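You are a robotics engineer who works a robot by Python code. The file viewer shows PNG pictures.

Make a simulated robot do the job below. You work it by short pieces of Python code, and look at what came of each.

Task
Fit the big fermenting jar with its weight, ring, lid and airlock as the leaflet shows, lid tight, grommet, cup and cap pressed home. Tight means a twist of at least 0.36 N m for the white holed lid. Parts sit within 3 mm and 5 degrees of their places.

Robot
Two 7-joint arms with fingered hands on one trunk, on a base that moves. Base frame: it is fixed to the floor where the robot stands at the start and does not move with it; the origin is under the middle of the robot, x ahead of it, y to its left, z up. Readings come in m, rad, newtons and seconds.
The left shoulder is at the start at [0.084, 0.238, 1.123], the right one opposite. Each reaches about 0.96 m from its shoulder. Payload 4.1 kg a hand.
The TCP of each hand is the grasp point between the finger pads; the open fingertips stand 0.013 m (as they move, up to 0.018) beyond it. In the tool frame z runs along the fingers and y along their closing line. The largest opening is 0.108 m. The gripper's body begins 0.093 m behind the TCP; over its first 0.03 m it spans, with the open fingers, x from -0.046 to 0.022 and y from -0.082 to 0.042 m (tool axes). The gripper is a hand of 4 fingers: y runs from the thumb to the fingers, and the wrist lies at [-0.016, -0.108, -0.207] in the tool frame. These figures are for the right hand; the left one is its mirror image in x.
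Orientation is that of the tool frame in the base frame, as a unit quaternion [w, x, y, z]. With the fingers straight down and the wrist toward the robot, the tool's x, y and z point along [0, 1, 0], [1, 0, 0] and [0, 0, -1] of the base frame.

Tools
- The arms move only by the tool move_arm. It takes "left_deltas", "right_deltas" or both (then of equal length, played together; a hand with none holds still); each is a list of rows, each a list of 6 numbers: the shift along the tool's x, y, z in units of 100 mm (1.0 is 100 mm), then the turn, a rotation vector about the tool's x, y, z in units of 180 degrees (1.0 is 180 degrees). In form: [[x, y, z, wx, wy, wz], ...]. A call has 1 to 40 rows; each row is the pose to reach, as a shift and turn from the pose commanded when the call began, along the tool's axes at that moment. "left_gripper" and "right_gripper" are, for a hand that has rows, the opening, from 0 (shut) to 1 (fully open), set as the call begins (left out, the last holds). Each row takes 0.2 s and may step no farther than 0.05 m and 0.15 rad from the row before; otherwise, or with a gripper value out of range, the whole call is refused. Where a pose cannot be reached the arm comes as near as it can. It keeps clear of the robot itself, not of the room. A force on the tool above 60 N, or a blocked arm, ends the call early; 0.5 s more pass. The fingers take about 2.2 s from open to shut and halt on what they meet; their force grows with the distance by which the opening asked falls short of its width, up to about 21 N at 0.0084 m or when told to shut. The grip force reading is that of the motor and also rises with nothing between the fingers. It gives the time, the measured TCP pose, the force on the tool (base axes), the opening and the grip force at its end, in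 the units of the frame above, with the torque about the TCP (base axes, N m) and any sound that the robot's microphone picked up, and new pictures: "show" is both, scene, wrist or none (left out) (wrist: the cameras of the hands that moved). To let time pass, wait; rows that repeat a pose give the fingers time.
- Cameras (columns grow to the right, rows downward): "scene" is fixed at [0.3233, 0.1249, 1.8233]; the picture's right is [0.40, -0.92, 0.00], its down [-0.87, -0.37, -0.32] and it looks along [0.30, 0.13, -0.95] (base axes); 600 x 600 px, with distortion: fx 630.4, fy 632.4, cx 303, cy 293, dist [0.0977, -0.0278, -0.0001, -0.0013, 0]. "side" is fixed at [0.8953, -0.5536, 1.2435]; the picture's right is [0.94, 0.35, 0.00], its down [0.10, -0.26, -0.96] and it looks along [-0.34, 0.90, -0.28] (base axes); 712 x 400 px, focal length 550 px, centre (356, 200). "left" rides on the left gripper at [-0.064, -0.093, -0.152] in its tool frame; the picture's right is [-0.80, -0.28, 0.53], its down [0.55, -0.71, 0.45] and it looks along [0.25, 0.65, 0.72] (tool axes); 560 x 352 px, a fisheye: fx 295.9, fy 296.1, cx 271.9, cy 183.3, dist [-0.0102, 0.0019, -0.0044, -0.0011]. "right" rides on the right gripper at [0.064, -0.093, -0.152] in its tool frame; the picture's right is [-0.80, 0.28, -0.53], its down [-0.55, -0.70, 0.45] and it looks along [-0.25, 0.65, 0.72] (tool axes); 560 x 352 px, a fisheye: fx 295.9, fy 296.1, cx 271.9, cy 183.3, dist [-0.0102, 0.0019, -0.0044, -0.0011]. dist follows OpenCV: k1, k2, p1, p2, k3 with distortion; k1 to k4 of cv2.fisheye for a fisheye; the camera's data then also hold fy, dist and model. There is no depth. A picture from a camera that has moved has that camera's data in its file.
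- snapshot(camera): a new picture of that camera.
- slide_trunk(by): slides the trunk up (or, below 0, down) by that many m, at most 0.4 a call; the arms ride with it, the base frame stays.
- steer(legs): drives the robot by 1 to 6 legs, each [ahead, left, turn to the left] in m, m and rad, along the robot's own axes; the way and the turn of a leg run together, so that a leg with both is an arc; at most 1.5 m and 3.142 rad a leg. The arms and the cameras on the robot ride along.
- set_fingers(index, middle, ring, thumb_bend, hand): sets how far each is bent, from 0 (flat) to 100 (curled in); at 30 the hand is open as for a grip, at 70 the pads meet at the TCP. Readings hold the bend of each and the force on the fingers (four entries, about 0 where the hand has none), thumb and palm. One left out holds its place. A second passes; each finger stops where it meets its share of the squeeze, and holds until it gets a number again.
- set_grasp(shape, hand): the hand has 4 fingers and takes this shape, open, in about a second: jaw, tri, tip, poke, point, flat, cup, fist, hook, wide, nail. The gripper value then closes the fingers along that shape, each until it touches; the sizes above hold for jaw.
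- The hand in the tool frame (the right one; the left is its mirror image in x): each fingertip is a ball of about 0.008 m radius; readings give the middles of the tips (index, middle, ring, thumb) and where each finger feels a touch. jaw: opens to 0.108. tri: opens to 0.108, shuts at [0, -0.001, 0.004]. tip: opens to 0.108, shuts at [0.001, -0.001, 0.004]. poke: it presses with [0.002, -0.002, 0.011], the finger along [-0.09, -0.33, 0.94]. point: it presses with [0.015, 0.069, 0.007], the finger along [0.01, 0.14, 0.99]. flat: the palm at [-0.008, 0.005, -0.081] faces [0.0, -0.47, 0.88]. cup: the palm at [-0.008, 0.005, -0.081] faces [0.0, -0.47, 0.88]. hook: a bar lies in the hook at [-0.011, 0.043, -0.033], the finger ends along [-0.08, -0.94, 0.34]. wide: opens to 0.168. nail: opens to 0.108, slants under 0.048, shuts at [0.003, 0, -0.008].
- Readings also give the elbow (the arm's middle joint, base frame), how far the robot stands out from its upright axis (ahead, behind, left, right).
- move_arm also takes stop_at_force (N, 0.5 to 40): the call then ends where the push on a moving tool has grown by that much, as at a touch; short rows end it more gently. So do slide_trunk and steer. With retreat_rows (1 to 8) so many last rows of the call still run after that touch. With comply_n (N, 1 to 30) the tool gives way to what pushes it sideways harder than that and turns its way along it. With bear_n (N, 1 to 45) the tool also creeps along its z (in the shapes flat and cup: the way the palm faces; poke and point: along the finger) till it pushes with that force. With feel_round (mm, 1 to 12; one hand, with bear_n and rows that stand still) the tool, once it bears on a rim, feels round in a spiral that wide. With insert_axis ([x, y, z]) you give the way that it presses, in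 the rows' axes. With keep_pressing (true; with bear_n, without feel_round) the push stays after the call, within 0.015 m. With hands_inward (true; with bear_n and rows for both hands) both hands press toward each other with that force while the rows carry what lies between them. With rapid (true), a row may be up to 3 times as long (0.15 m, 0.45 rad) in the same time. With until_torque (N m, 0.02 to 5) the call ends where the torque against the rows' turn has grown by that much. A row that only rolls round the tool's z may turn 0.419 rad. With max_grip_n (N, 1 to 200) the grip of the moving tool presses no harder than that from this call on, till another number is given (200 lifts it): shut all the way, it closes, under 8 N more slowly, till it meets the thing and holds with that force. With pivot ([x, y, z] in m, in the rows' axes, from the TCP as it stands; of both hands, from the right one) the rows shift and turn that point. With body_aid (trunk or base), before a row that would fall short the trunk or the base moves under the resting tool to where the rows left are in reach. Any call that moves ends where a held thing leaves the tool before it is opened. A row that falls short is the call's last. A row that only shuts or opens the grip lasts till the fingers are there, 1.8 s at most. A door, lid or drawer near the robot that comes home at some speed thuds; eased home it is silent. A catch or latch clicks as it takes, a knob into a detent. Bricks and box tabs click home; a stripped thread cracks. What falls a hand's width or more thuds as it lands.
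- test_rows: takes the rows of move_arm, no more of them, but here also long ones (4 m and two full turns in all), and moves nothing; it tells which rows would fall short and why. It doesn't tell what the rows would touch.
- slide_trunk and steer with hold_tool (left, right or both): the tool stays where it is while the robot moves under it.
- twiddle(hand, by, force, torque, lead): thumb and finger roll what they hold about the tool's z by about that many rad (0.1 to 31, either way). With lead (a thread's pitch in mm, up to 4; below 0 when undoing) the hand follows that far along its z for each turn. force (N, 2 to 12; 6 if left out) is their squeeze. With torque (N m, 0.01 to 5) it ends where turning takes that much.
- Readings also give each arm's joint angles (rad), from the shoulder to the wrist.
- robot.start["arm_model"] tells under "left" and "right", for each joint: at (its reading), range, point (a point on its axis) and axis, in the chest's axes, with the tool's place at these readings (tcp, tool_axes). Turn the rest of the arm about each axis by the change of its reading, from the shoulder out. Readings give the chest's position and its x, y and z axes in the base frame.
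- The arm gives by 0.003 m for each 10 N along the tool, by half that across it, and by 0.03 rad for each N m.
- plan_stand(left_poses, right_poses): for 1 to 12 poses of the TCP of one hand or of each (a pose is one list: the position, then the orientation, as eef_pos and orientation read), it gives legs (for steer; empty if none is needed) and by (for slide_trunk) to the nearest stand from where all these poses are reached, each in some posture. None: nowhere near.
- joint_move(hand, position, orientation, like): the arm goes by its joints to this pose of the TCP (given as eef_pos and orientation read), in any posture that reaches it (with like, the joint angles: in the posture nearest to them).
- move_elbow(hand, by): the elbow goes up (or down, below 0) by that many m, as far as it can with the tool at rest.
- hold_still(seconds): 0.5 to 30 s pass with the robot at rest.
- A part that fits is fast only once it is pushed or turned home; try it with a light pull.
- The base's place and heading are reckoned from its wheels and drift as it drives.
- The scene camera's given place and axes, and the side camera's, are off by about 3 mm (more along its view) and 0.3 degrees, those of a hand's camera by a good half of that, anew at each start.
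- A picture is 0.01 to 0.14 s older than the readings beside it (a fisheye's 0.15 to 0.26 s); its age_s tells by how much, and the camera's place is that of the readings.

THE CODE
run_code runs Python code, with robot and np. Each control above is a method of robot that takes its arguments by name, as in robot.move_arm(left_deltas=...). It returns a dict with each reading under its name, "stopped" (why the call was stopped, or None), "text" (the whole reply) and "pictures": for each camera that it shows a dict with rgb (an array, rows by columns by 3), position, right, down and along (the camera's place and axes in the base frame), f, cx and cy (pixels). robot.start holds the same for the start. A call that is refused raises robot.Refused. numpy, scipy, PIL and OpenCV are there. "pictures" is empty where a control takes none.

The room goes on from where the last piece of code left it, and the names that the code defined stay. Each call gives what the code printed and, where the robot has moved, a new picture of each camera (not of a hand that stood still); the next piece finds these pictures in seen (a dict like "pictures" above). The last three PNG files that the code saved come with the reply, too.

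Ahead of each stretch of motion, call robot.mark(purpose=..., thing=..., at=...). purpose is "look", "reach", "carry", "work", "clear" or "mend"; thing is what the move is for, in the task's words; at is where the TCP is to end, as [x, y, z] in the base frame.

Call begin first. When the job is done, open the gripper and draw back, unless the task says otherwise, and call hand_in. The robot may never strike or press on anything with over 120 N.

Request:
begin()

```text
The code runs in /workdir/runs/start0.
t: 0.0
left_eef_pos: [0.5315, 0.4157, 1.1349]
left_orientation: [0.0, 0.707, 0.707, -0.001]
left_contact_force: [0.2, -0.3, 0.9]
left_torque: [0.02, -0.02, 0.01]
left_grip_width: 0.1076
left_grasp_force: 0.1
left_shape: jaw
left_bend: [30.0, 30.0, 30.0, 30.0]
left_finger forces: [0.0, 0.0, 0.0, 0.0, 0.0, 0.1]
left_fingertips: [[-0.0085, 0.0614, 0.0045], [0.0103, 0.0614, 0.0044], [0.0285, 0.062, -0.0003], [0.0067, -0.0602, 0.0023]]
left_joint angles: [0.702, 1.517, -0.031, 2.196, 1.477, -1.639, 0.819]
left_elbow: [0.1948, 0.6051, 1.1509]
right_eef_pos: [0.4877, 0.0186, 1.1297]
right_orientation: [-0.001, 0.707, 0.707, 0.0]
right_contact_force: [0.0, -0.5, 0.1]
right_torque: [-0.01, 0.0, 0.03]
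right_grip_width: 0.1077
right_grasp_force: 0.2
right_shape: jaw
right_bend: [30.0, 30.0, 30.0, 30.0]
right_finger forces: [0.0, 0.1, 0.1, 0.0, 0.0, 0.0]
right_fingertips: [[0.0086, 0.0605, 0.0044], [-0.0105, 0.0619, 0.0032], [-0.0285, 0.062, 0.0001], [-0.0077, -0.0611, 0.0024]]
right_joint angles: [1.965, 0.777, -1.175, 1.902, -1.674, 1.665, -1.593]
right_elbow: [0.4115, -0.3297, 1.3324]
trunk travel left (down, up): [-0.625, 0.315]
robot x, y, heading: [0.0014, -0.0012, -0.004]
stands out: [0.613, 0.289, 0.683, 0.389]
chest position: [0.0045, 0.0025, 1.1187]
chest axes: [[1.0, 0.0, -0.0035], [0.0, 1.0, -0.0017], [0.0035, 0.0017, 1.0]]
at 0 s; pictures: scene, right, left, side
```

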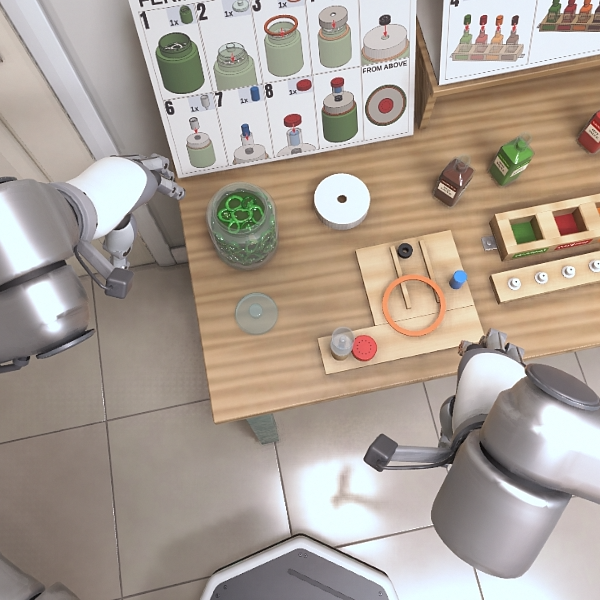

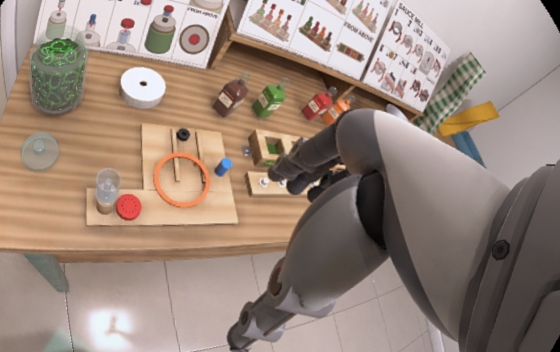

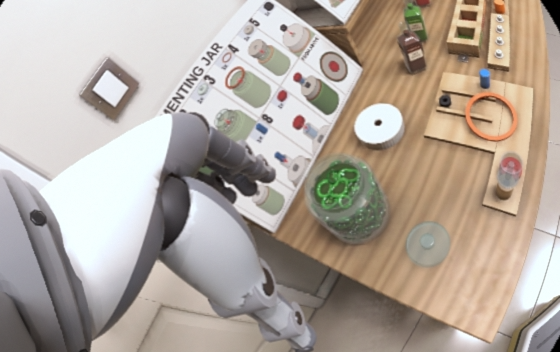

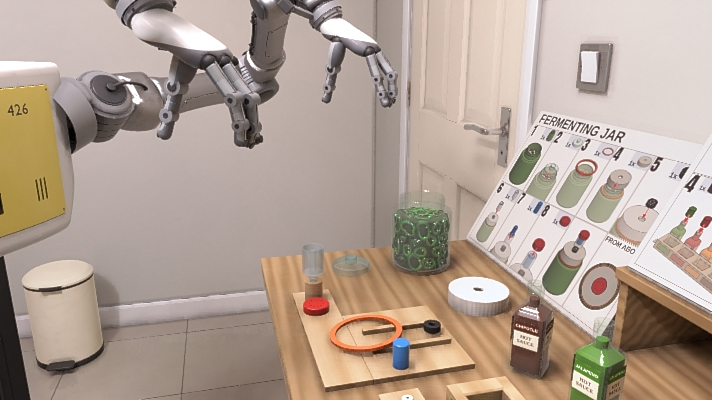

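```python
import numpy as np, cv2, os
from PIL import Image
print(robot.start.keys())
P=robot.start['pictures']
for k,v in P.items():
    print(k,{kk:(vv if kk!='rgb' else vv.shape) for kk,vv in v.items()})
def crop(img,x0,y0,x1,y1,s,name):
    c=img[y0:y1,x0:x1]
    c=cv2.resize(c,None,fx=s,fy=s,interpolation=cv2.INTER_CUBIC)
    Image.fromarray(c).save(name)
crop(P['scene']['rgb'],125,0,425,185,4,'a.png')
crop(P['side']['rgb'],460,100,712,350,4,'b.png')
crop(P['scene']['rgb'],190,160,500,400,4,'c.png')
print(robot.start['arm_model'])
```

```text
dict_keys(['stopped', 'text', 't', 'left_eef_pos', 'left_orientation', 'left_contact_force', 'left_torque', 'left_grip_width', 'left_grasp_force', 'left_shape', 'left_bend', 'left_finger forces', 'left_fingertips', 'left_joint angles', 'left_elbow', 'right_eef_pos', 'right_orientation', 'right_contact_force', 'right_torque', 'right_grip_width', 'right_grasp_force', 'right_shape', 'right_bend', 'right_finger forces', 'right_fingertips', 'right_joint angles', 'right_elbow', 'trunk travel left (down, up)', 'robot x, y, heading', 'stands out', 'chest position', 'chest axes', 'pictures', 'arm_model'])
scene {'position': array([0.3233, 0.1249, 1.8233]), 'right': array([ 0.3956, -0.9184,  0.    ]), 'down': array([-0.8691, -0.3743, -0.3233]), 'along': array([ 0.2969,  0.1279, -0.9463]), 'f': 630.4, 'cx': 303.0, 'cy': 293.0, 'fy': 632.4, 'dist': array([ 0.0977, -0.0278, -0.0001, -0.0013,  0.    ]), 'model': 'radial', 'age_s': 0.04, 'rgb': (600, 600, 3)}
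right {'position': array([0.3945, 0.0823, 1.2808]), 'right': array([ 0.2819, -0.7986,  0.5318]), 'down': array([-0.7063, -0.5478, -0.4483]), 'along': array([ 0.6493, -0.2492, -0.7186]), 'f': 295.9, 'cx': 271.9, 'cy': 183.3, 'fy': 296.1, 'dist': array([-0.0102,  0.0019, -0.0044, -0.0011]), 'model': 'fisheye', 'age_s': 0.214, 'rgb': (352, 560, 3)}
left {'position': array([0.4384, 0.3516, 1.2864]), 'right': array([-0.2841, -0.7992, -0.5298]), 'down': array([-0.7077,  0.5476, -0.4465]), 'along': array([ 0.6469,  0.2481, -0.7211]), 'f': 295.9, 'cx': 271.9, 'cy': 183.3, 'fy': 296.1, 'dist': array([-0.0102,  0.0019, -0.0044, -0.0011]), 'model': 'fisheye', 'age_s': 0.228, 'rgb': (352, 560, 3)}
side {'position': array([ 0.8953, -0.5536,  1.2435]), 'right': array([0.936 , 0.3521, 0.    ]), 'down': array([ 0.0976, -0.2594, -0.9608]), 'along': array([-0.3383,  0.8993, -0.2771]), 'f': 549.5, 'cx': 356.0, 'cy': 200.0, 'age_s': 0.044, 'rgb': (400, 712, 3)}
{'left': {'at': [0.70092, 1.51669, -0.03159, 2.19632, 1.4762, -1.63852, 0.81838], 'range': [[-1.15192, 2.96706], [-0.40143, 2.56563], [-2.56563, 2.56563], [0.03491, 2.51327], [-2.86234, 2.86234], [-2.00713, 2.00713], [-3.00197, 3.00197]], 'point': [[0.0661, 0.1638, 0.0008], [0.0801, 0.2359, 0.0059], [0.1058, 0.3478, 0.0089], [0.1903, 0.6028, 0.0347], [0.2635, 0.5471, 0.0955], [0.414, 0.428, 0.2289], [0.4473, 0.4281, 0.1852]], 'axis': [[0.001, -0.9548, -0.2971], [0.762, -0.1916, 0.6185], [-0.2236, -0.9743, -0.0264], [0.5834, -0.1121, -0.8044], [-0.502, 0.7288, -0.4656], [-0.5805, -0.683, -0.4433], [-0.6057, -0.0016, 0.7957]], 'slides': [False, False, False, False, False, False, False], 'tcp': [0.5233, 0.4122, 0.0225], 'tool_axes': [[-0.0005, 1.0, 0.0016], [1.0, 0.0005, 0.0048], [0.0048, 0.0016, -1.0]]}, 'right': {'at': [1.96542, 0.7765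, -1.17478, 1.90171, -1.67342, 1.66435, -1.59349], 'range': [[-1.15192, 2.96706], [-0.40143, 2.56563], [-2.56563, 2.56563], [0.03491, 2.51327], [-2.86234, 2.86234], [-2.00713, 2.00713], [-3.00197, 3.00197]], 'point': [[0.0661, -0.1675, 0.0003], [0.0861, -0.2323, 0.029], [0.1801, -0.2711, 0.0823], [0.4071, -0.3322, 0.2148], [0.43, -0.2275, 0.2409], [0.3698, -0.0025, 0.2218], [0.4031, -0.0024, 0.1781]], 'axis': [[-0.001, -0.9558, 0.2939], [0.3875, -0.2713, -0.881], [0.8187, -0.338, 0.4642], [-0.521, -0.0974, 0.848], [-0.0377, 0.9951, 0.0911], [-0.7948, 0.0254, -0.6063], [0.6066, 0.0019, -0.795]], 'slides': [False, False, False, False, False, False, False], 'tcp': [0.4793, 0.0143, 0.0156], 'tool_axes': [[0.001, 1.0, 0.0032], [1.0, -0.0011, 0.006], [0.006, 0.0032, -1.0]]}}
at 0 s; pictures: a.png, b.png, c.png
```

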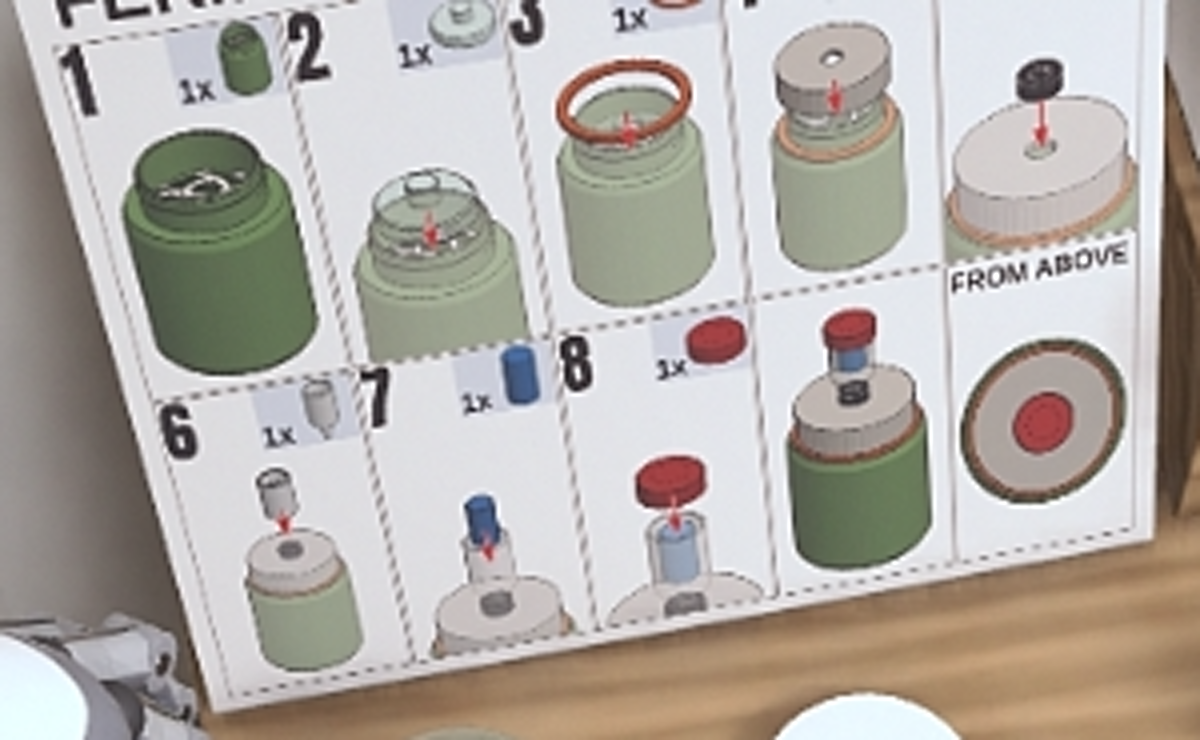

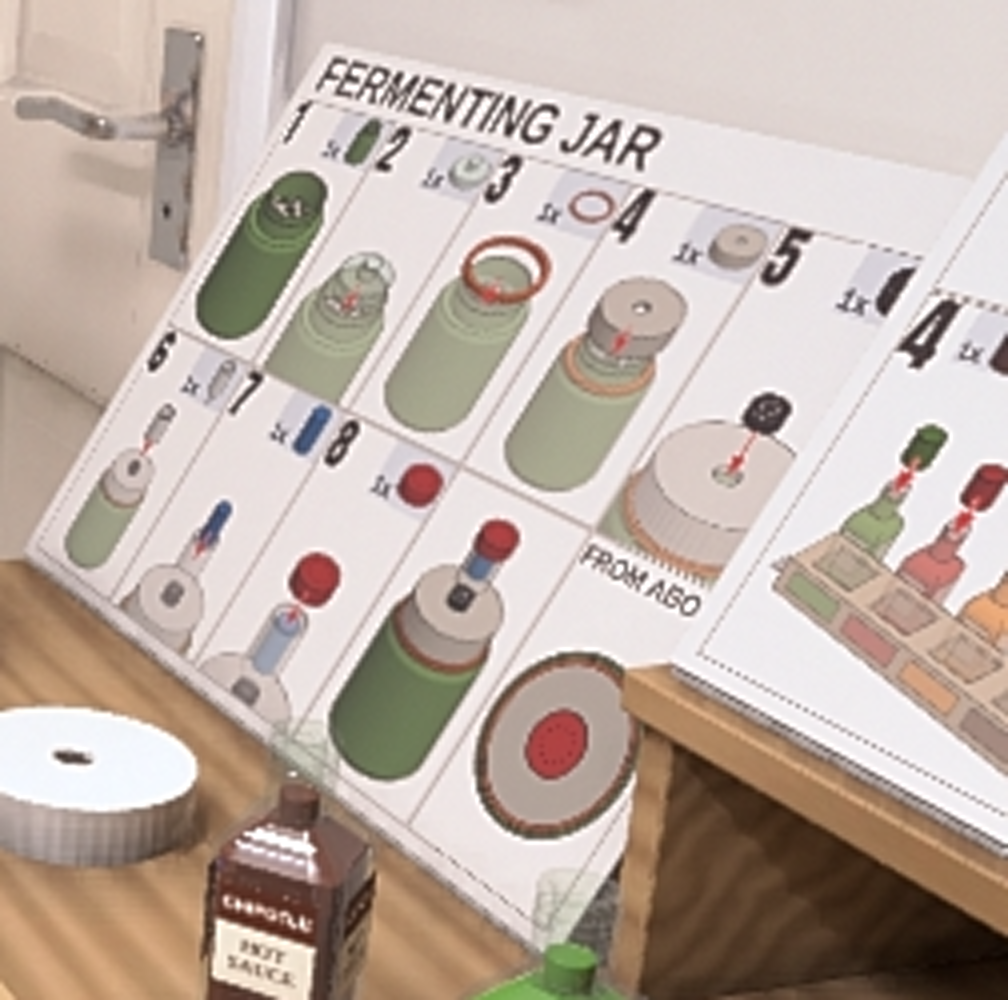

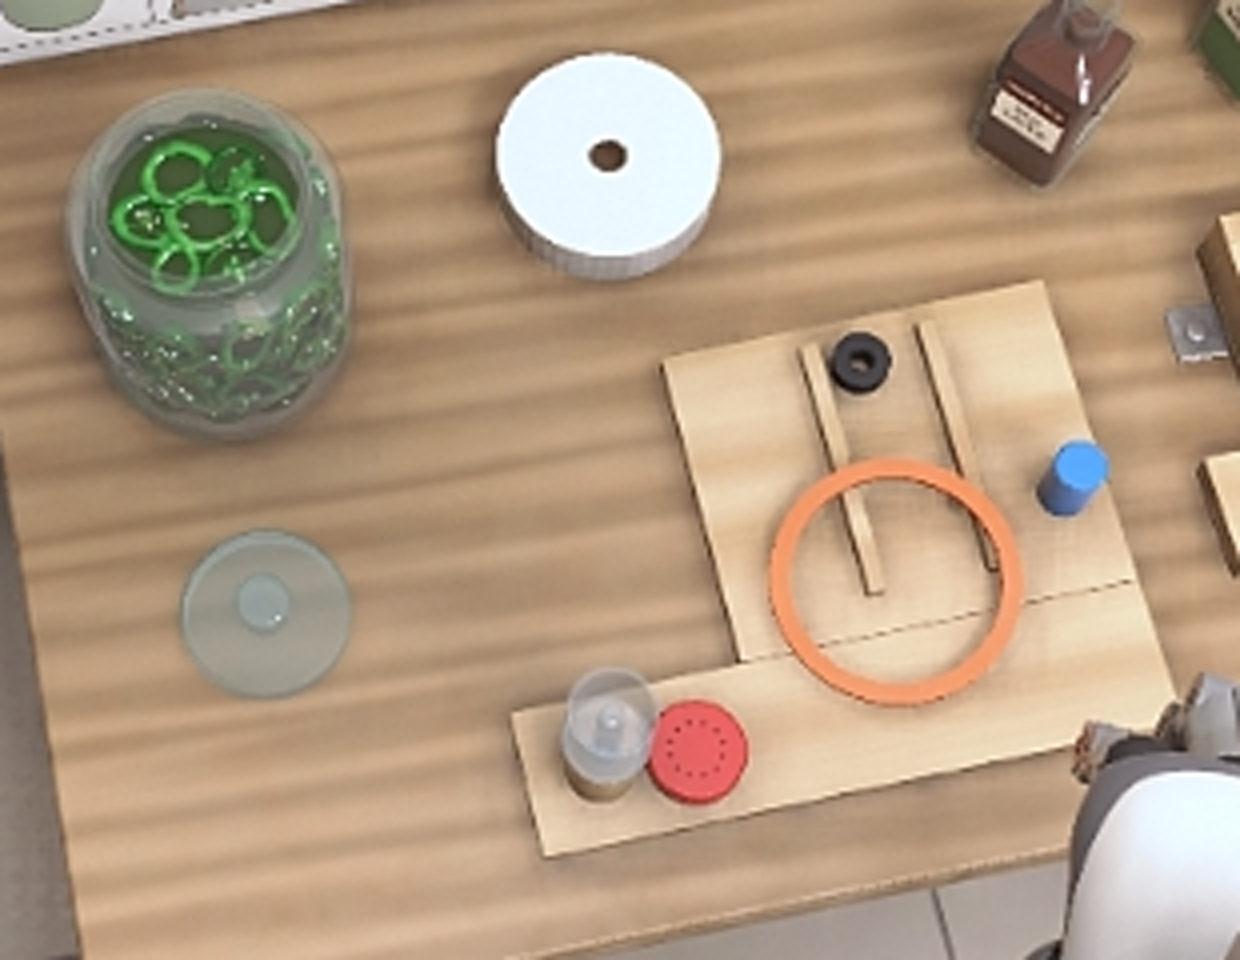

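```python
crop(P['side']['rgb'],280,230,480,400,6,'a.png')
crop(P['side']['rgb'],380,175,530,325,7,'b.png')
crop(P['right']['rgb'],10,30,260,240,5,'c.png')
```

```text
at 0 s; pictures: a.png, b.png, c.png
```

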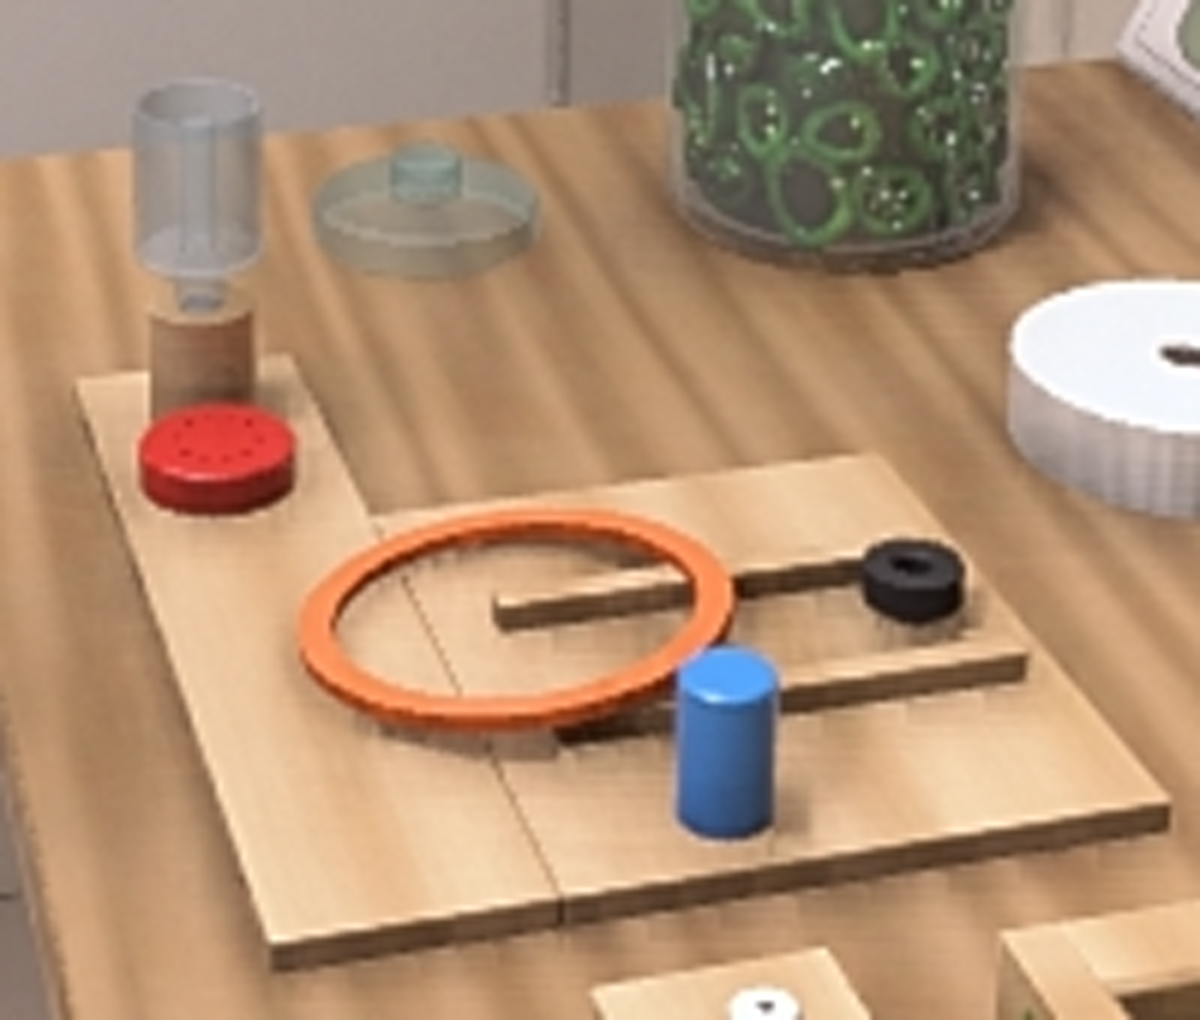

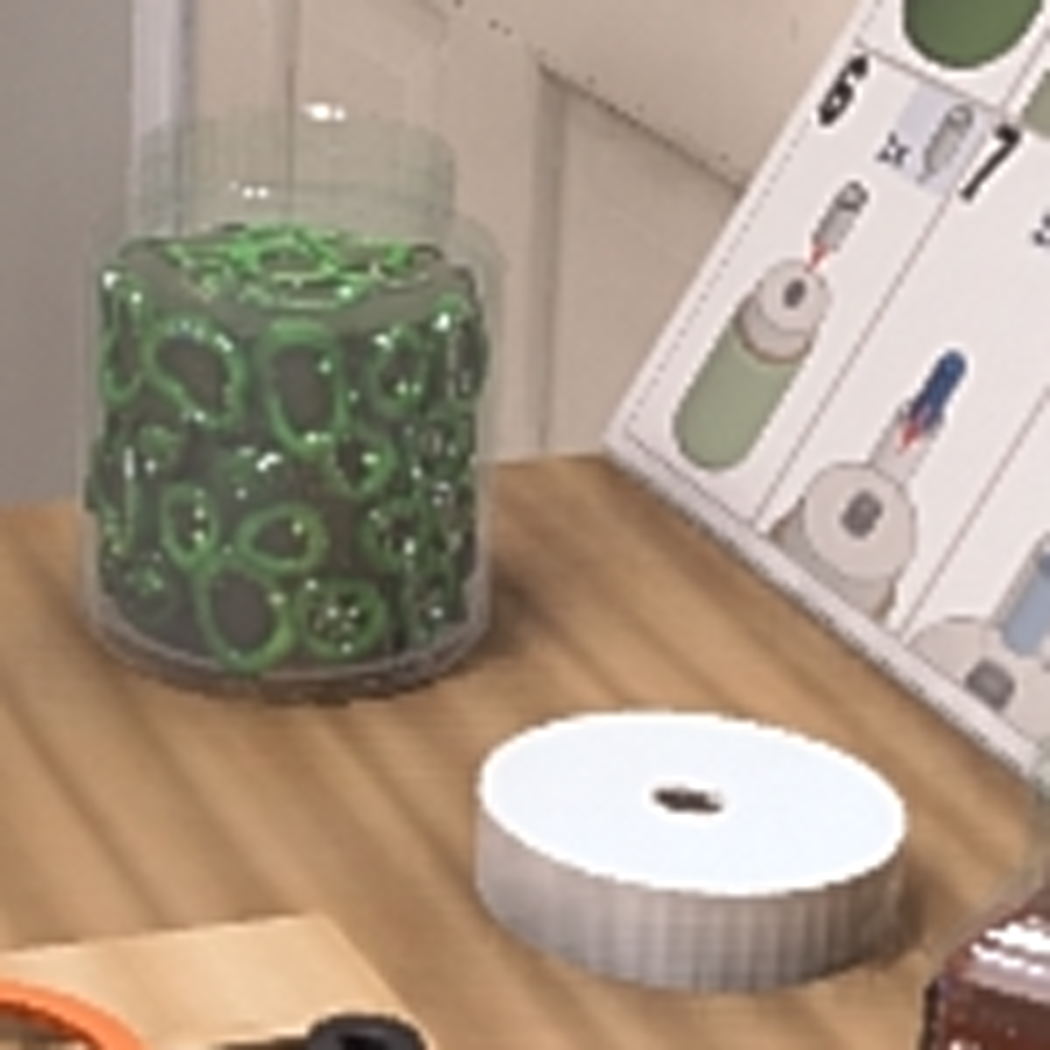

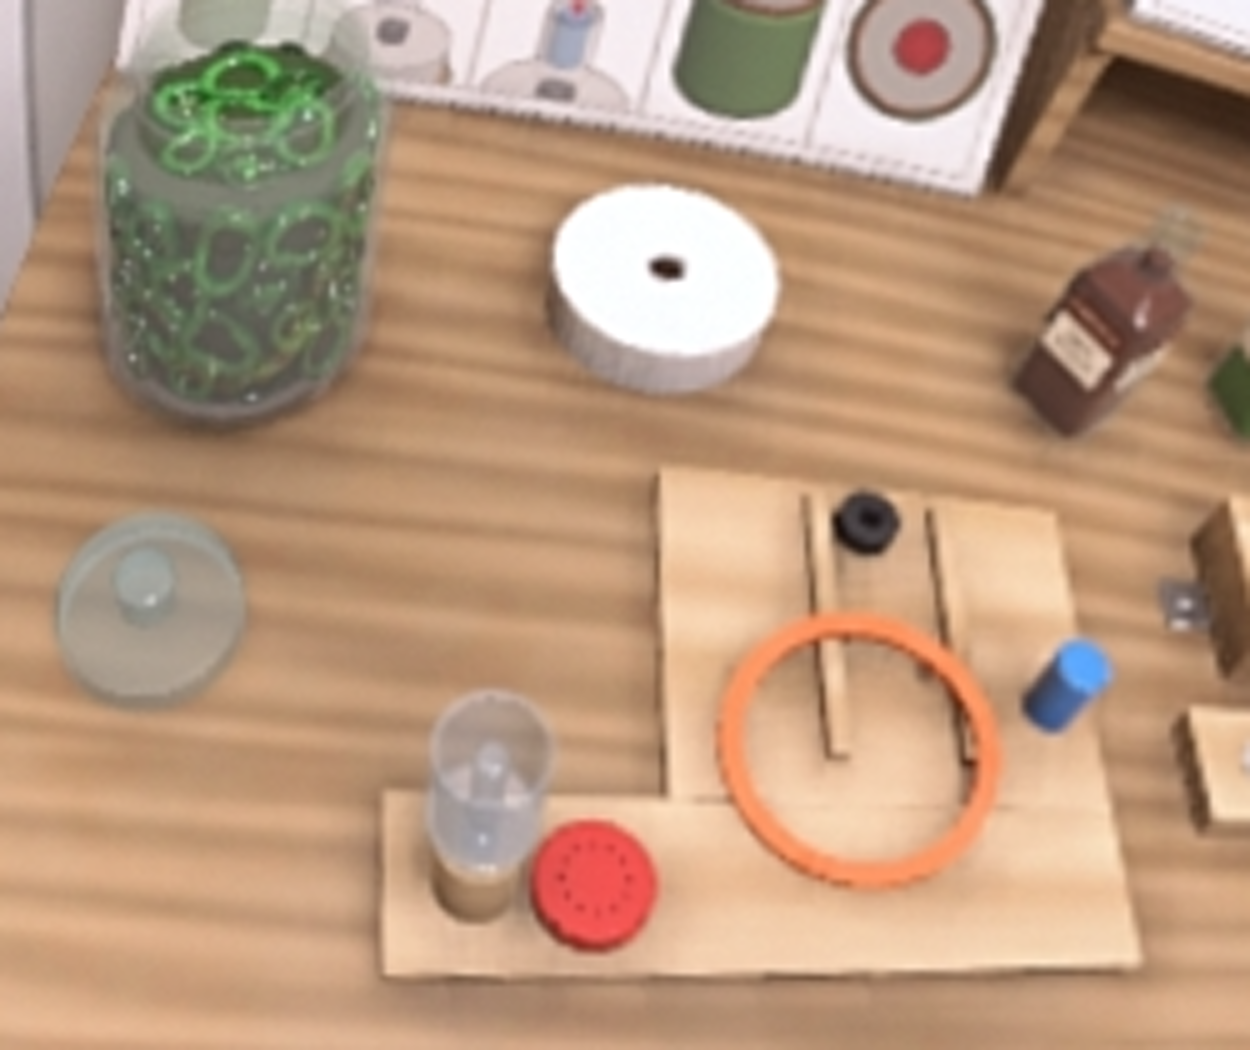

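```python
from scipy.optimize import least_squares
from scipy.spatial.transform import Rotation as Rot
def Rc(c):
    R=np.array([c['right'],c['down'],c['along']],float)
    U,_,Vt=np.linalg.svd(R); return U@Vt
def proj(c,X):
    X=np.atleast_2d(np.asarray(X,float))
    p=(X-np.asarray(c['position']))@Rc(c).T
    x=p[:,0]/p[:,2]; y=p[:,1]/p[:,2]
    f=c['f']; fy=c.get('fy',f); m=c.get('model')
    if m=='fisheye':
        k=c['dist']; r=np.hypot(p[:,0],p[:,1]); th=np.arctan2(r,p[:,2])
        td=th*(1+k[0]*th**2+k[1]*th**4+k[2]*th**6+k[3]*th**8)
        x=p[:,0]/r*td; y=p[:,1]/r*td
    elif m=='radial':
        k1,k2,p1,p2,k3=c['dist']; r2=x*x+y*y; s=1+k1*r2+k2*r2**2+k3*r2**3
        x,y=x*s+2*p1*x*y+p2*(r2+2*x*x), y*s+p1*(r2+2*y*y)+2*p2*x*y
    return np.c_[f*x+c['cx'],fy*y+c['cy']]
def ray(c,uv):
    f=c['f']; fy=c.get('fy',f); m=c.get('model')
    K=np.array([[f,0,c['cx']],[0,fy,c['cy']],[0,0,1.]])
    pt=np.array(uv,float).reshape(-1,1,2)
    if m=='fisheye': n=cv2.fisheye.undistortPoints(pt,K,np.array(c['dist'],float)).reshape(-1,2)
    elif m=='radial': n=cv2.undistortPoints(pt,K,np.array(c['dist'],float)).reshape(-1,2)
    else: n=(pt.reshape(-1,2)-[c['cx'],c['cy']])/[f,fy]
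    d=np.c_[n,np.ones(len(n))]@Rc(c); return d/np.linalg.norm(d,axis=1)[:,None]
def onz(c,uv,z):
    d=ray(c,uv); o=np.asarray(c['position']); return o+d*((z-o[2])/d[:,2])[:,None]
def tri(obs):
    A=np.zeros((3,3)); b=np.zeros(3)
    for c,uv in obs:
        d=ray(c,uv)[0]; M=np.eye(3)-np.outer(d,d); A+=M; b+=M@c['position']
    X=np.linalg.solve(A,b)
    return X,[np.round(proj(c,X)[0]-uv,1).tolist() for c,uv in obs]
def un(x0,y0,s,u,v): return np.array([x0+(u+.5)/s-.5,y0+(v+.5)/s-.5])
# average snapshots
AV={}
for cam in ['scene','side','left','right']:
    ims=[]
    for i in range(6):
        r=robot.snapshot(camera=cam); ims.append(r['pictures'][cam]['rgb'].astype(float))
    AV[cam]=dict(r['pictures'][cam]); AV[cam]['rgb']=np.clip(np.mean(ims,0),0,255).astype(np.uint8)
    print(cam,np.std(ims,0).mean(), AV[cam]['position'], r.get('t'))
S,D,L,Rr=AV['scene'],AV['side'],AV['left'],AV['right']
sc=lambda u,v:un(190,160,4,u,v); sa=lambda u,v:un(280,230,6,u,v); sb=lambda u,v:un(380,175,7,u,v); rr=lambda u,v:un(10,30,5,u,v)
pts={'lidhole':[(S,sc(608,155)),(D,sb(688,800)),(Rr,rr(667,267))],
'grom':[(S,sc(862,362)),(D,sa(913,565)),(Rr,rr(869,517))],
'blue':[(S,sc(1081,464)),(D,sa(729,675)),(Rr,rr(1083,666))],
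'red':[(S,sc(697,747)),(D,sa(218,439)),(Rr,rr(596,879))],
'cuptop':[(S,sc(612,712)),(D,sa(198,102)),(Rr,rr(492,745))],
'knob':[(S,sc(263,600)),(D,sa(427,158)),(Rr,rr(143,576))],
'ring':[(S,sc(896,580)),(D,sa(518,610)),(Rr,rr(860,746))],
'b1':[(S,sc(663,363)),(D,sa(875,454)),(Rr,rr(660,468))],
'b2':[(S,sc(1043,282)),(D,sa(1170,803)),(Rr,rr(1055,514))],
'b3':[(S,sc(547,855)),(D,sa(77,381)),(Rr,rr(385,972))],
'b4':[(S,sc(513,713)),(D,sa(290,354)),(Rr,rr(385,791))]}
for k,o in pts.items():
    X,e=tri(o); print(k,X.round(4),e, tri(o[:2])[0].round(4))
crop(L['rgb'],290,55,550,280,5,'c.png')
```

```text
scene 0.6608671705838334 [0.3233 0.1249 1.8233] None
side 0.6711046327411212 [ 0.8953 -0.5536  1.2435] None
left 9.035819740925065 [0.4384 0.3516 1.2864] None
right 4.341675799594832 [0.3945 0.0823 1.2808] None
lidhole [0.7975 0.2606 0.8675] [[-1.2, 2.8], [1.5, -0.1], [1.1, -1.1]] [0.7984 0.2591 0.8698]
grom [0.7534 0.1309 0.8643] [[-1.7, 2.5], [1.6, -0.1], [1.6, -0.7]] [0.7544 0.1287 0.8668]
blue [0.7364 0.0362 0.884 ] [[-1.8, 3.3], [2.3, 0.0], [1.7, -1.2]] [0.7376 0.0342 0.887 ]
red [0.5755 0.1324 0.8649] [[-1.2, 3.2], [1.9, -0.4], [1.7, -1.1]] [0.5773 0.1306 0.8666]
cuptop [0.556  0.1649 0.941 ] [[-1.3, 2.7], [1.4, -0.3], [1.8, -1.0]] [0.5575 0.1632 0.9422]
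knob [0.5621 0.311  0.8716] [[-0.9, 2.8], [1.1, -0.3], [1.2, -1.2]] [0.5636 0.3098 0.8728]
ring [0.6719 0.0858 0.8601] [[-1.9, 2.8], [1.7, -0.1], [2.0, -1.0]] [0.6735 0.0833 0.8629]
b1 [0.7262 0.2063 0.8523] [[-1.5, 2.4], [1.3, -0.2], [1.4, -0.8]] [0.7273 0.2042 0.8543]
b2 [0.8227 0.0741 0.8506] [[-1.7, 2.7], [1.9, 0.0], [1.4, -0.9]] [0.8235 0.0721 0.8535]
b3 [0.516  0.1705 0.8539] [[-1.2, 2.9], [1.6, -0.5], [1.8, -0.8]] [0.5178 0.1685 0.8552]
b4 [0.563  0.2047 0.8542] [[-1.2, 2.7], [1.3, -0.3], [1.6, -1.1]] [0.5647 0.2029 0.8558]
at 0 s; pictures: c.png
```

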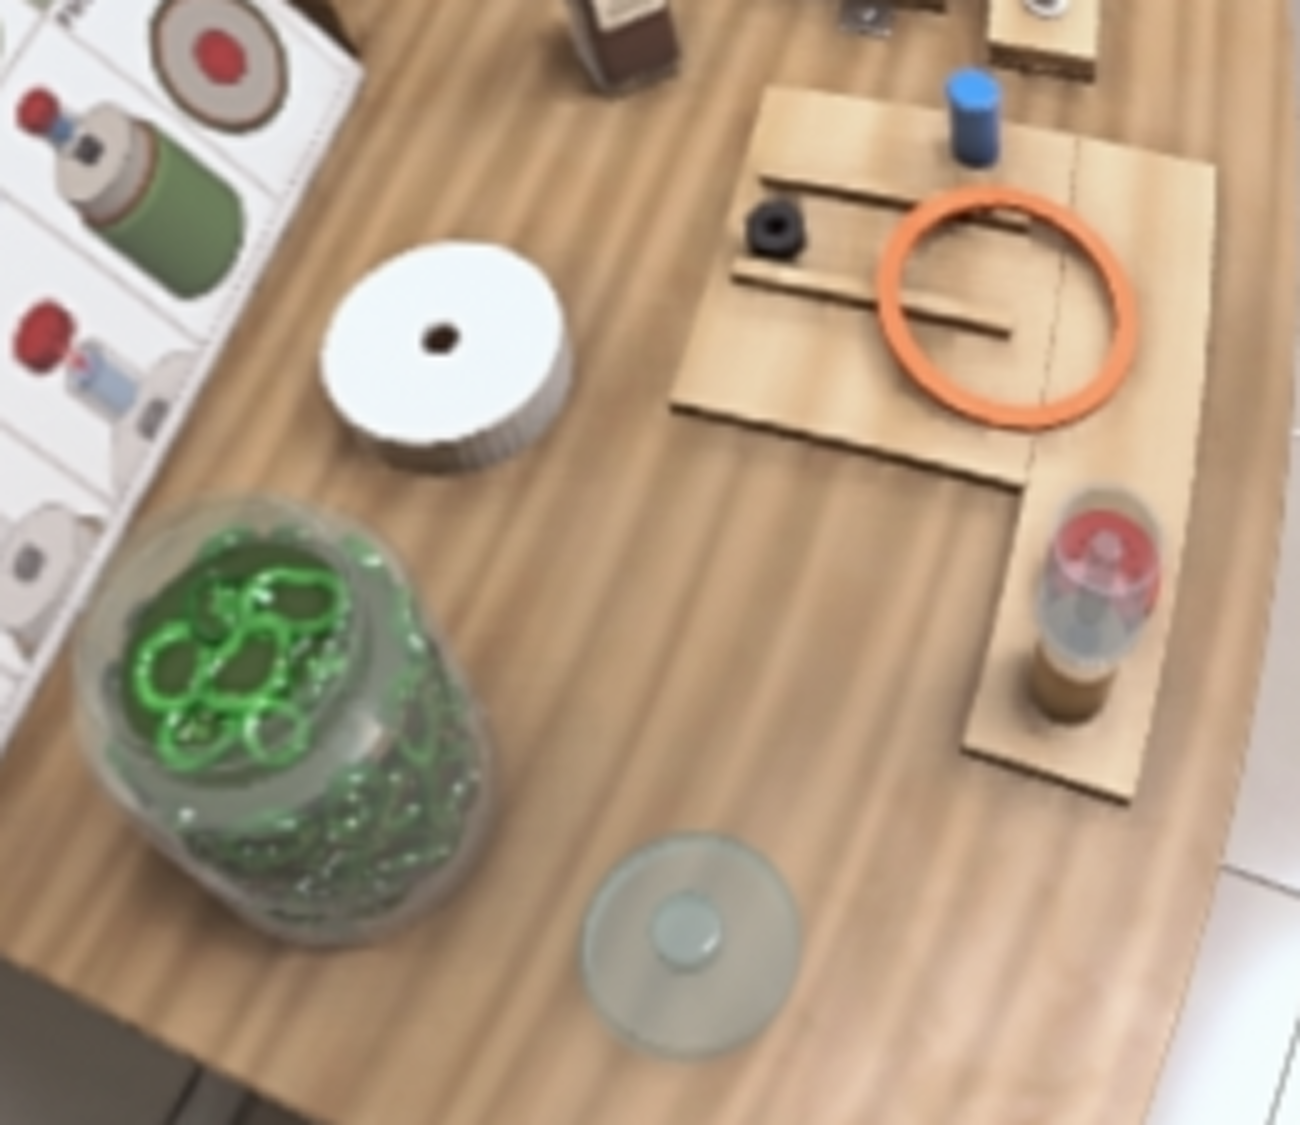

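```python
ll=lambda u,v:un(290,55,5,u,v)
pts['lidhole'].append((L,ll(440,338)))
pts['grom'].append((L,ll(775,225)))
pts['blue'].append((L,ll(973,90)))
pts['cuptop'].append((L,ll(1110,538)))
pts['knob'].append((L,ll(687,931)))
pts['ring'].append((L,ll(1008,306)))
pts['b1'].append((L,ll(672,403)))
pts['b2'].append((L,ll(768,88)))
pts['b3'].append((L,ll(1132,797)))
pts['b4'].append((L,ll(965,744)))
pts['b5']=[(S,sc(740,660)),(D,sa(372,516)),(Rr,rr(668,797)),(L,ll(1024,485))]
pts['b6']=[(D,sa(272,946)),(Rr,rr(1141,962)),(L,ll(1215,165))]
pts['b7']=[(S,sc(1135,580)),(D,sa(561,902)),(L,ll(1078,141))]
cams=[S,D,L,Rr]
def adj(c,p):
    c2=dict(c); R=Rc(c); R2=Rot.from_rotvec(p[3:6]).as_matrix()@R
    c2['position']=np.asarray(c['position'])+p[:3]@R; c2['right'],c2['down'],c2['along']=R2; return c2
keys=list(pts)
X0=np.array([tri(pts[k])[0] for k in keys])
sig=np.array([[.002,.002,.004,.003,.003,.003]]*2+[[.0012,.0012,.002,.002,.002,.002]]*2)
def res(v):
    cp=v[:24].reshape(4,6); X=v[24:].reshape(-1,3); cs={id(c):adj(c,p) for c,p in zip(cams,cp)}
    r=[(cp/sig).ravel()]
    for k,x in zip(keys,X):
        for c,uv in pts[k]: r.append((proj(cs[id(c)],x)[0]-uv)/0.3)
    zb=[X[keys.index(k)][2] for k in keys if k[0]=='b' and k[1].isdigit()]
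    r.append((np.array(zb)-np.mean(zb))/0.0003)
    return np.concatenate(r)
sol=least_squares(res,np.r_[np.zeros(24),X0.ravel()],x_scale=0.001)
cp=sol.x[:24].reshape(4,6); print(cp.round(4)); print(np.sqrt(np.mean(sol.fun[24:]**2))*0.3)
XX=dict(zip(keys,sol.x[24:].reshape(-1,3)))
for k in keys: print(k,XX[k].round(4))
S2,D2,L2,R2=[adj(c,p) for c,p in zip(cams,cp)]
CP=dict(zip(['scene','side','left','right'],cp))
```

```text
[[-0.0008  0.0019  0.0008  0.0041  0.0024 -0.0018]
 [ 0.0011  0.0013  0.0043  0.0051 -0.0012  0.0023]
 [-0.001  -0.0005 -0.0002 -0.0021  0.0001  0.0005]
 [ 0.0007  0.0006  0.0002  0.0004 -0.0013  0.0019]]
0.18060840006819315
lidhole [0.7975 0.2611 0.8624]
grom [0.7533 0.1309 0.8596]
blue [0.7359 0.036  0.8799]
red [0.5752 0.133  0.8584]
cuptop [0.5559 0.1658 0.9346]
knob [0.5617 0.3133 0.8639]
ring [0.6716 0.086  0.8547]
b1 [0.7262 0.2069 0.8464]
b2 [0.8222 0.074  0.8464]
b3 [0.5155 0.1717 0.8464]
b4 [0.5627 0.206  0.8465]
b5 [0.6185 0.1303 0.8465]
b6 [ 0.6651 -0.0384  0.8464]
b7 [ 0.7128 -0.0032  0.8459]
at 0 s; pictures: none, as the robot has not moved
```

```python
from scipy.ndimage import map_coordinates, gaussian_filter
def circ(x,y,z,r,n=90,a0=0,a1=2*np.pi):
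    a=np.linspace(a0,a1,n); return np.c_[x+r*np.cos(a),y+r*np.sin(a),np.full(n,z)]
def view(c,cen,half,s,curves=(),gain=1.0,col=(255,0,255)):
    uv=proj(c,cen)[0]; x0=int(round(uv[0]-half)); y0=int(round(uv[1]-half))
    im=cv2.copyMakeBorder(c['rgb'],400,400,400,400,cv2.BORDER_CONSTANT)
    im=im[y0+400:y0+400+2*half,x0+400:x0+400+2*half].astype(np.float32)
    if gain!=1: im=(im-im.mean((0,1)))*gain+im.mean((0,1))
    im=np.clip(cv2.resize(im,None,fx=s,fy=s,interpolation=cv2.INTER_CUBIC),0,255).astype(np.uint8).copy()
    for cv in curves:
        p=(proj(c,cv)-[x0,y0]+.5)*s-.5
        for q in p: cv2.circle(im,(int(q[0]*16),int(q[1]*16)),16,col,-1,cv2.LINE_AA,4)
    return im
def multi(cs,cen,size,curves,name,gain=1.0,px=600):
    ims=[]
    for c in cs:
        a=proj(c,[cen,np.array(cen)+Rc(c)[0]*size]); half=int(np.linalg.norm(a[1]-a[0]))+1
        im=view(c,cen,half,px/(2*half),curves,gain); ims.append(cv2.resize(im,(px,px)))
    if len(ims)==4: im=np.vstack([np.hstack(ims[:2]),np.hstack(ims[2:])])
    else: im=np.hstack(ims)
    Image.fromarray(im).save(name)
def edgepts(c,C3,w=2.5):
    p=proj(c,C3); t=np.gradient(p,axis=0); t/=np.linalg.norm(t,axis=1)[:,None]; n=np.c_[t[:,1],-t[:,0]]
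    s=np.arange(-w,w+.01,.1); im=c['rgb'].astype(float)
    q=p[:,None,:]+n[:,None,:]*s[None,:,None]
    v=np.stack([map_coordinates(im[...,k],[q[...,1],q[...,0]],order=3,mode='nearest') for k in range(3)],-1)
    g=np.linalg.norm(np.gradient(v,axis=1),axis=2); i=g.argmax(1)
    return q[np.arange(len(p)),i],n,g.max(1)
def fitcirc(cs,p0,w=2,it=3,arcs=None,fix={}):
    p=np.array(p0,float)
    for _ in range(it):
        ar=[(0,2*np.pi) if arcs is None else arcs[i] for i in range(len(cs))]
        E=[edgepts(c,circ(*p,60,*a),w) for c,a in zip(cs,ar)]
        def f(q):
            return np.concatenate([((proj(c,circ(*q,60,*a))-e[0])*e[1]).sum(1) for c,e,a in zip(cs,E,ar)]+[[(q[k]-v)*1e5 for k,v in fix.items()]])
        s=least_squares(f,p,loss='cauchy',f_scale=.3,x_scale=.001); p=s.x; w=max(1.2,w*.7)
    return p.round(4),np.median(np.abs(s.fun)).round(2)
CS=[S2,D2,L2,R2]
print('lid',fitcirc(CS,[.7975,.2611,.8624,.046]))
print('hole',fitcirc(CS,[.7975,.2611,.8624,.008]))
print('ringo',fitcirc(CS,[.6716,.086,.855,.052]))
print('ringi',fitcirc(CS,[.6716,.086,.855,.044]))
print('weight',fitcirc([S2,L2,R2],[.5617,.3133,.85,.034]))
print('red',fitcirc([S2,D2,R2],[.5752,.133,.8584,.02]))
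print('blue',fitcirc(CS,[.7359,.036,.88,.011]))
print('grom',fitcirc(CS,[.7533,.1309,.8596,.012]))
print('cup',fitcirc(CS,[.5559,.1658,.9346,.017]))
print(tri([(S2,sc(200,190)),(D2,sb(297,148)),(L2,ll(222,638))]))
print(onz(D2,[sb(287,700),sb(85,610),sb(492,620)],.84))
multi(CS,[.70,.385,.91],.085,[],'a.png',gain=2.0)
```

```text
lid (array([0.798 , 0.2613, 0.8627, 0.0472]), np.float64(0.11))
hole (array([0.7977, 0.261 , 0.8619, 0.007 ]), np.float64(0.2))
ringo (array([0.6713, 0.0862, 0.8569, 0.0511]), np.float64(0.64))
ringi (array([0.6729, 0.0858, 0.8547, 0.0429]), np.float64(0.57))
weight (array([0.5605, 0.3124, 0.8523, 0.0337]), np.float64(0.36))
red (array([0.5737, 0.1333, 0.8574, 0.0208]), np.float64(0.29))
blue (array([0.7358, 0.0358, 0.8799, 0.0104]), np.float64(0.2))
grom (array([0.7535, 0.1311, 0.8598, 0.012 ]), np.float64(0.2))
cup (array([0.5556, 0.1665, 0.9338, 0.0159]), np.float64(0.37))
(array([0.67050904, 0.38151282, 0.9679653 ]), [[-0.6, 0.6], [-1.3, 1.1], [-2.0, -2.2]])
[[0.68774955 0.33063364 0.84      ]
 [0.62281669 0.36838081 0.84      ]
 [0.72603481 0.40056527 0.84      ]]
at 0 s; pictures: a.png
```

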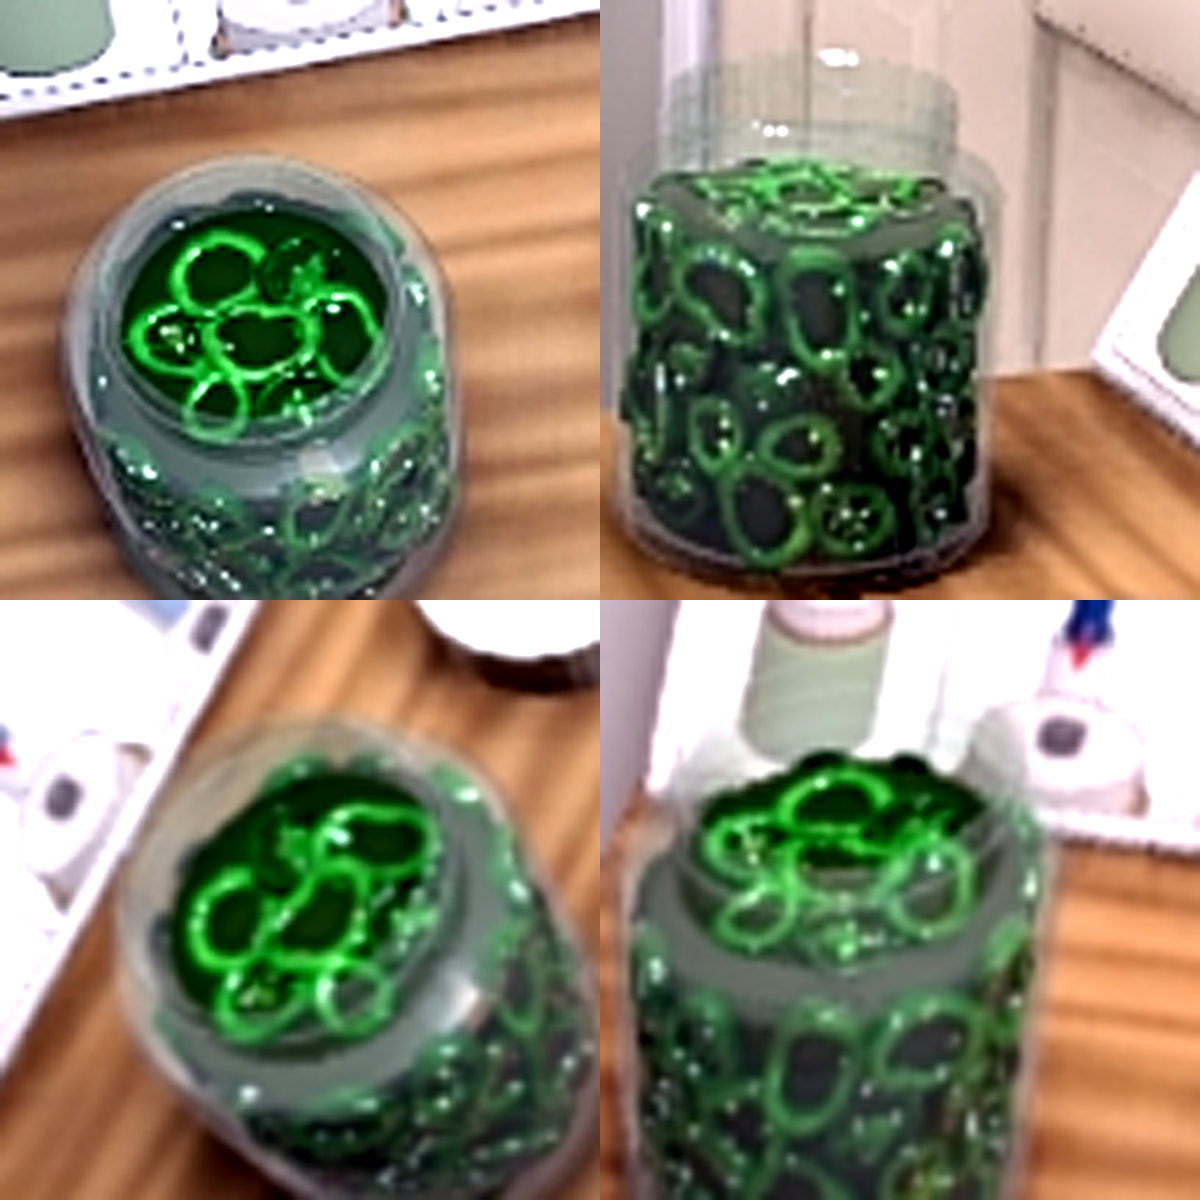

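```python
jx,jy=.672,.3825
cur=[circ(jx,jy,.840,.053,60),circ(jx,jy,.945,.053,60),circ(jx,jy,.968,.042,60),circ(jx,jy,.945,.042,40)]
multi(CS,[jx,jy,.91],.09,cur,'a.png',gain=1.5,px=700)
multi([D2],[jx,jy,.95],.065,[],'b.png',gain=2.5,px=1100)
multi([S2],[jx,jy,.95],.065,[],'c.png',gain=2,px=1000)
```

```text
at 0 s; pictures: a.png, b.png, c.png
```

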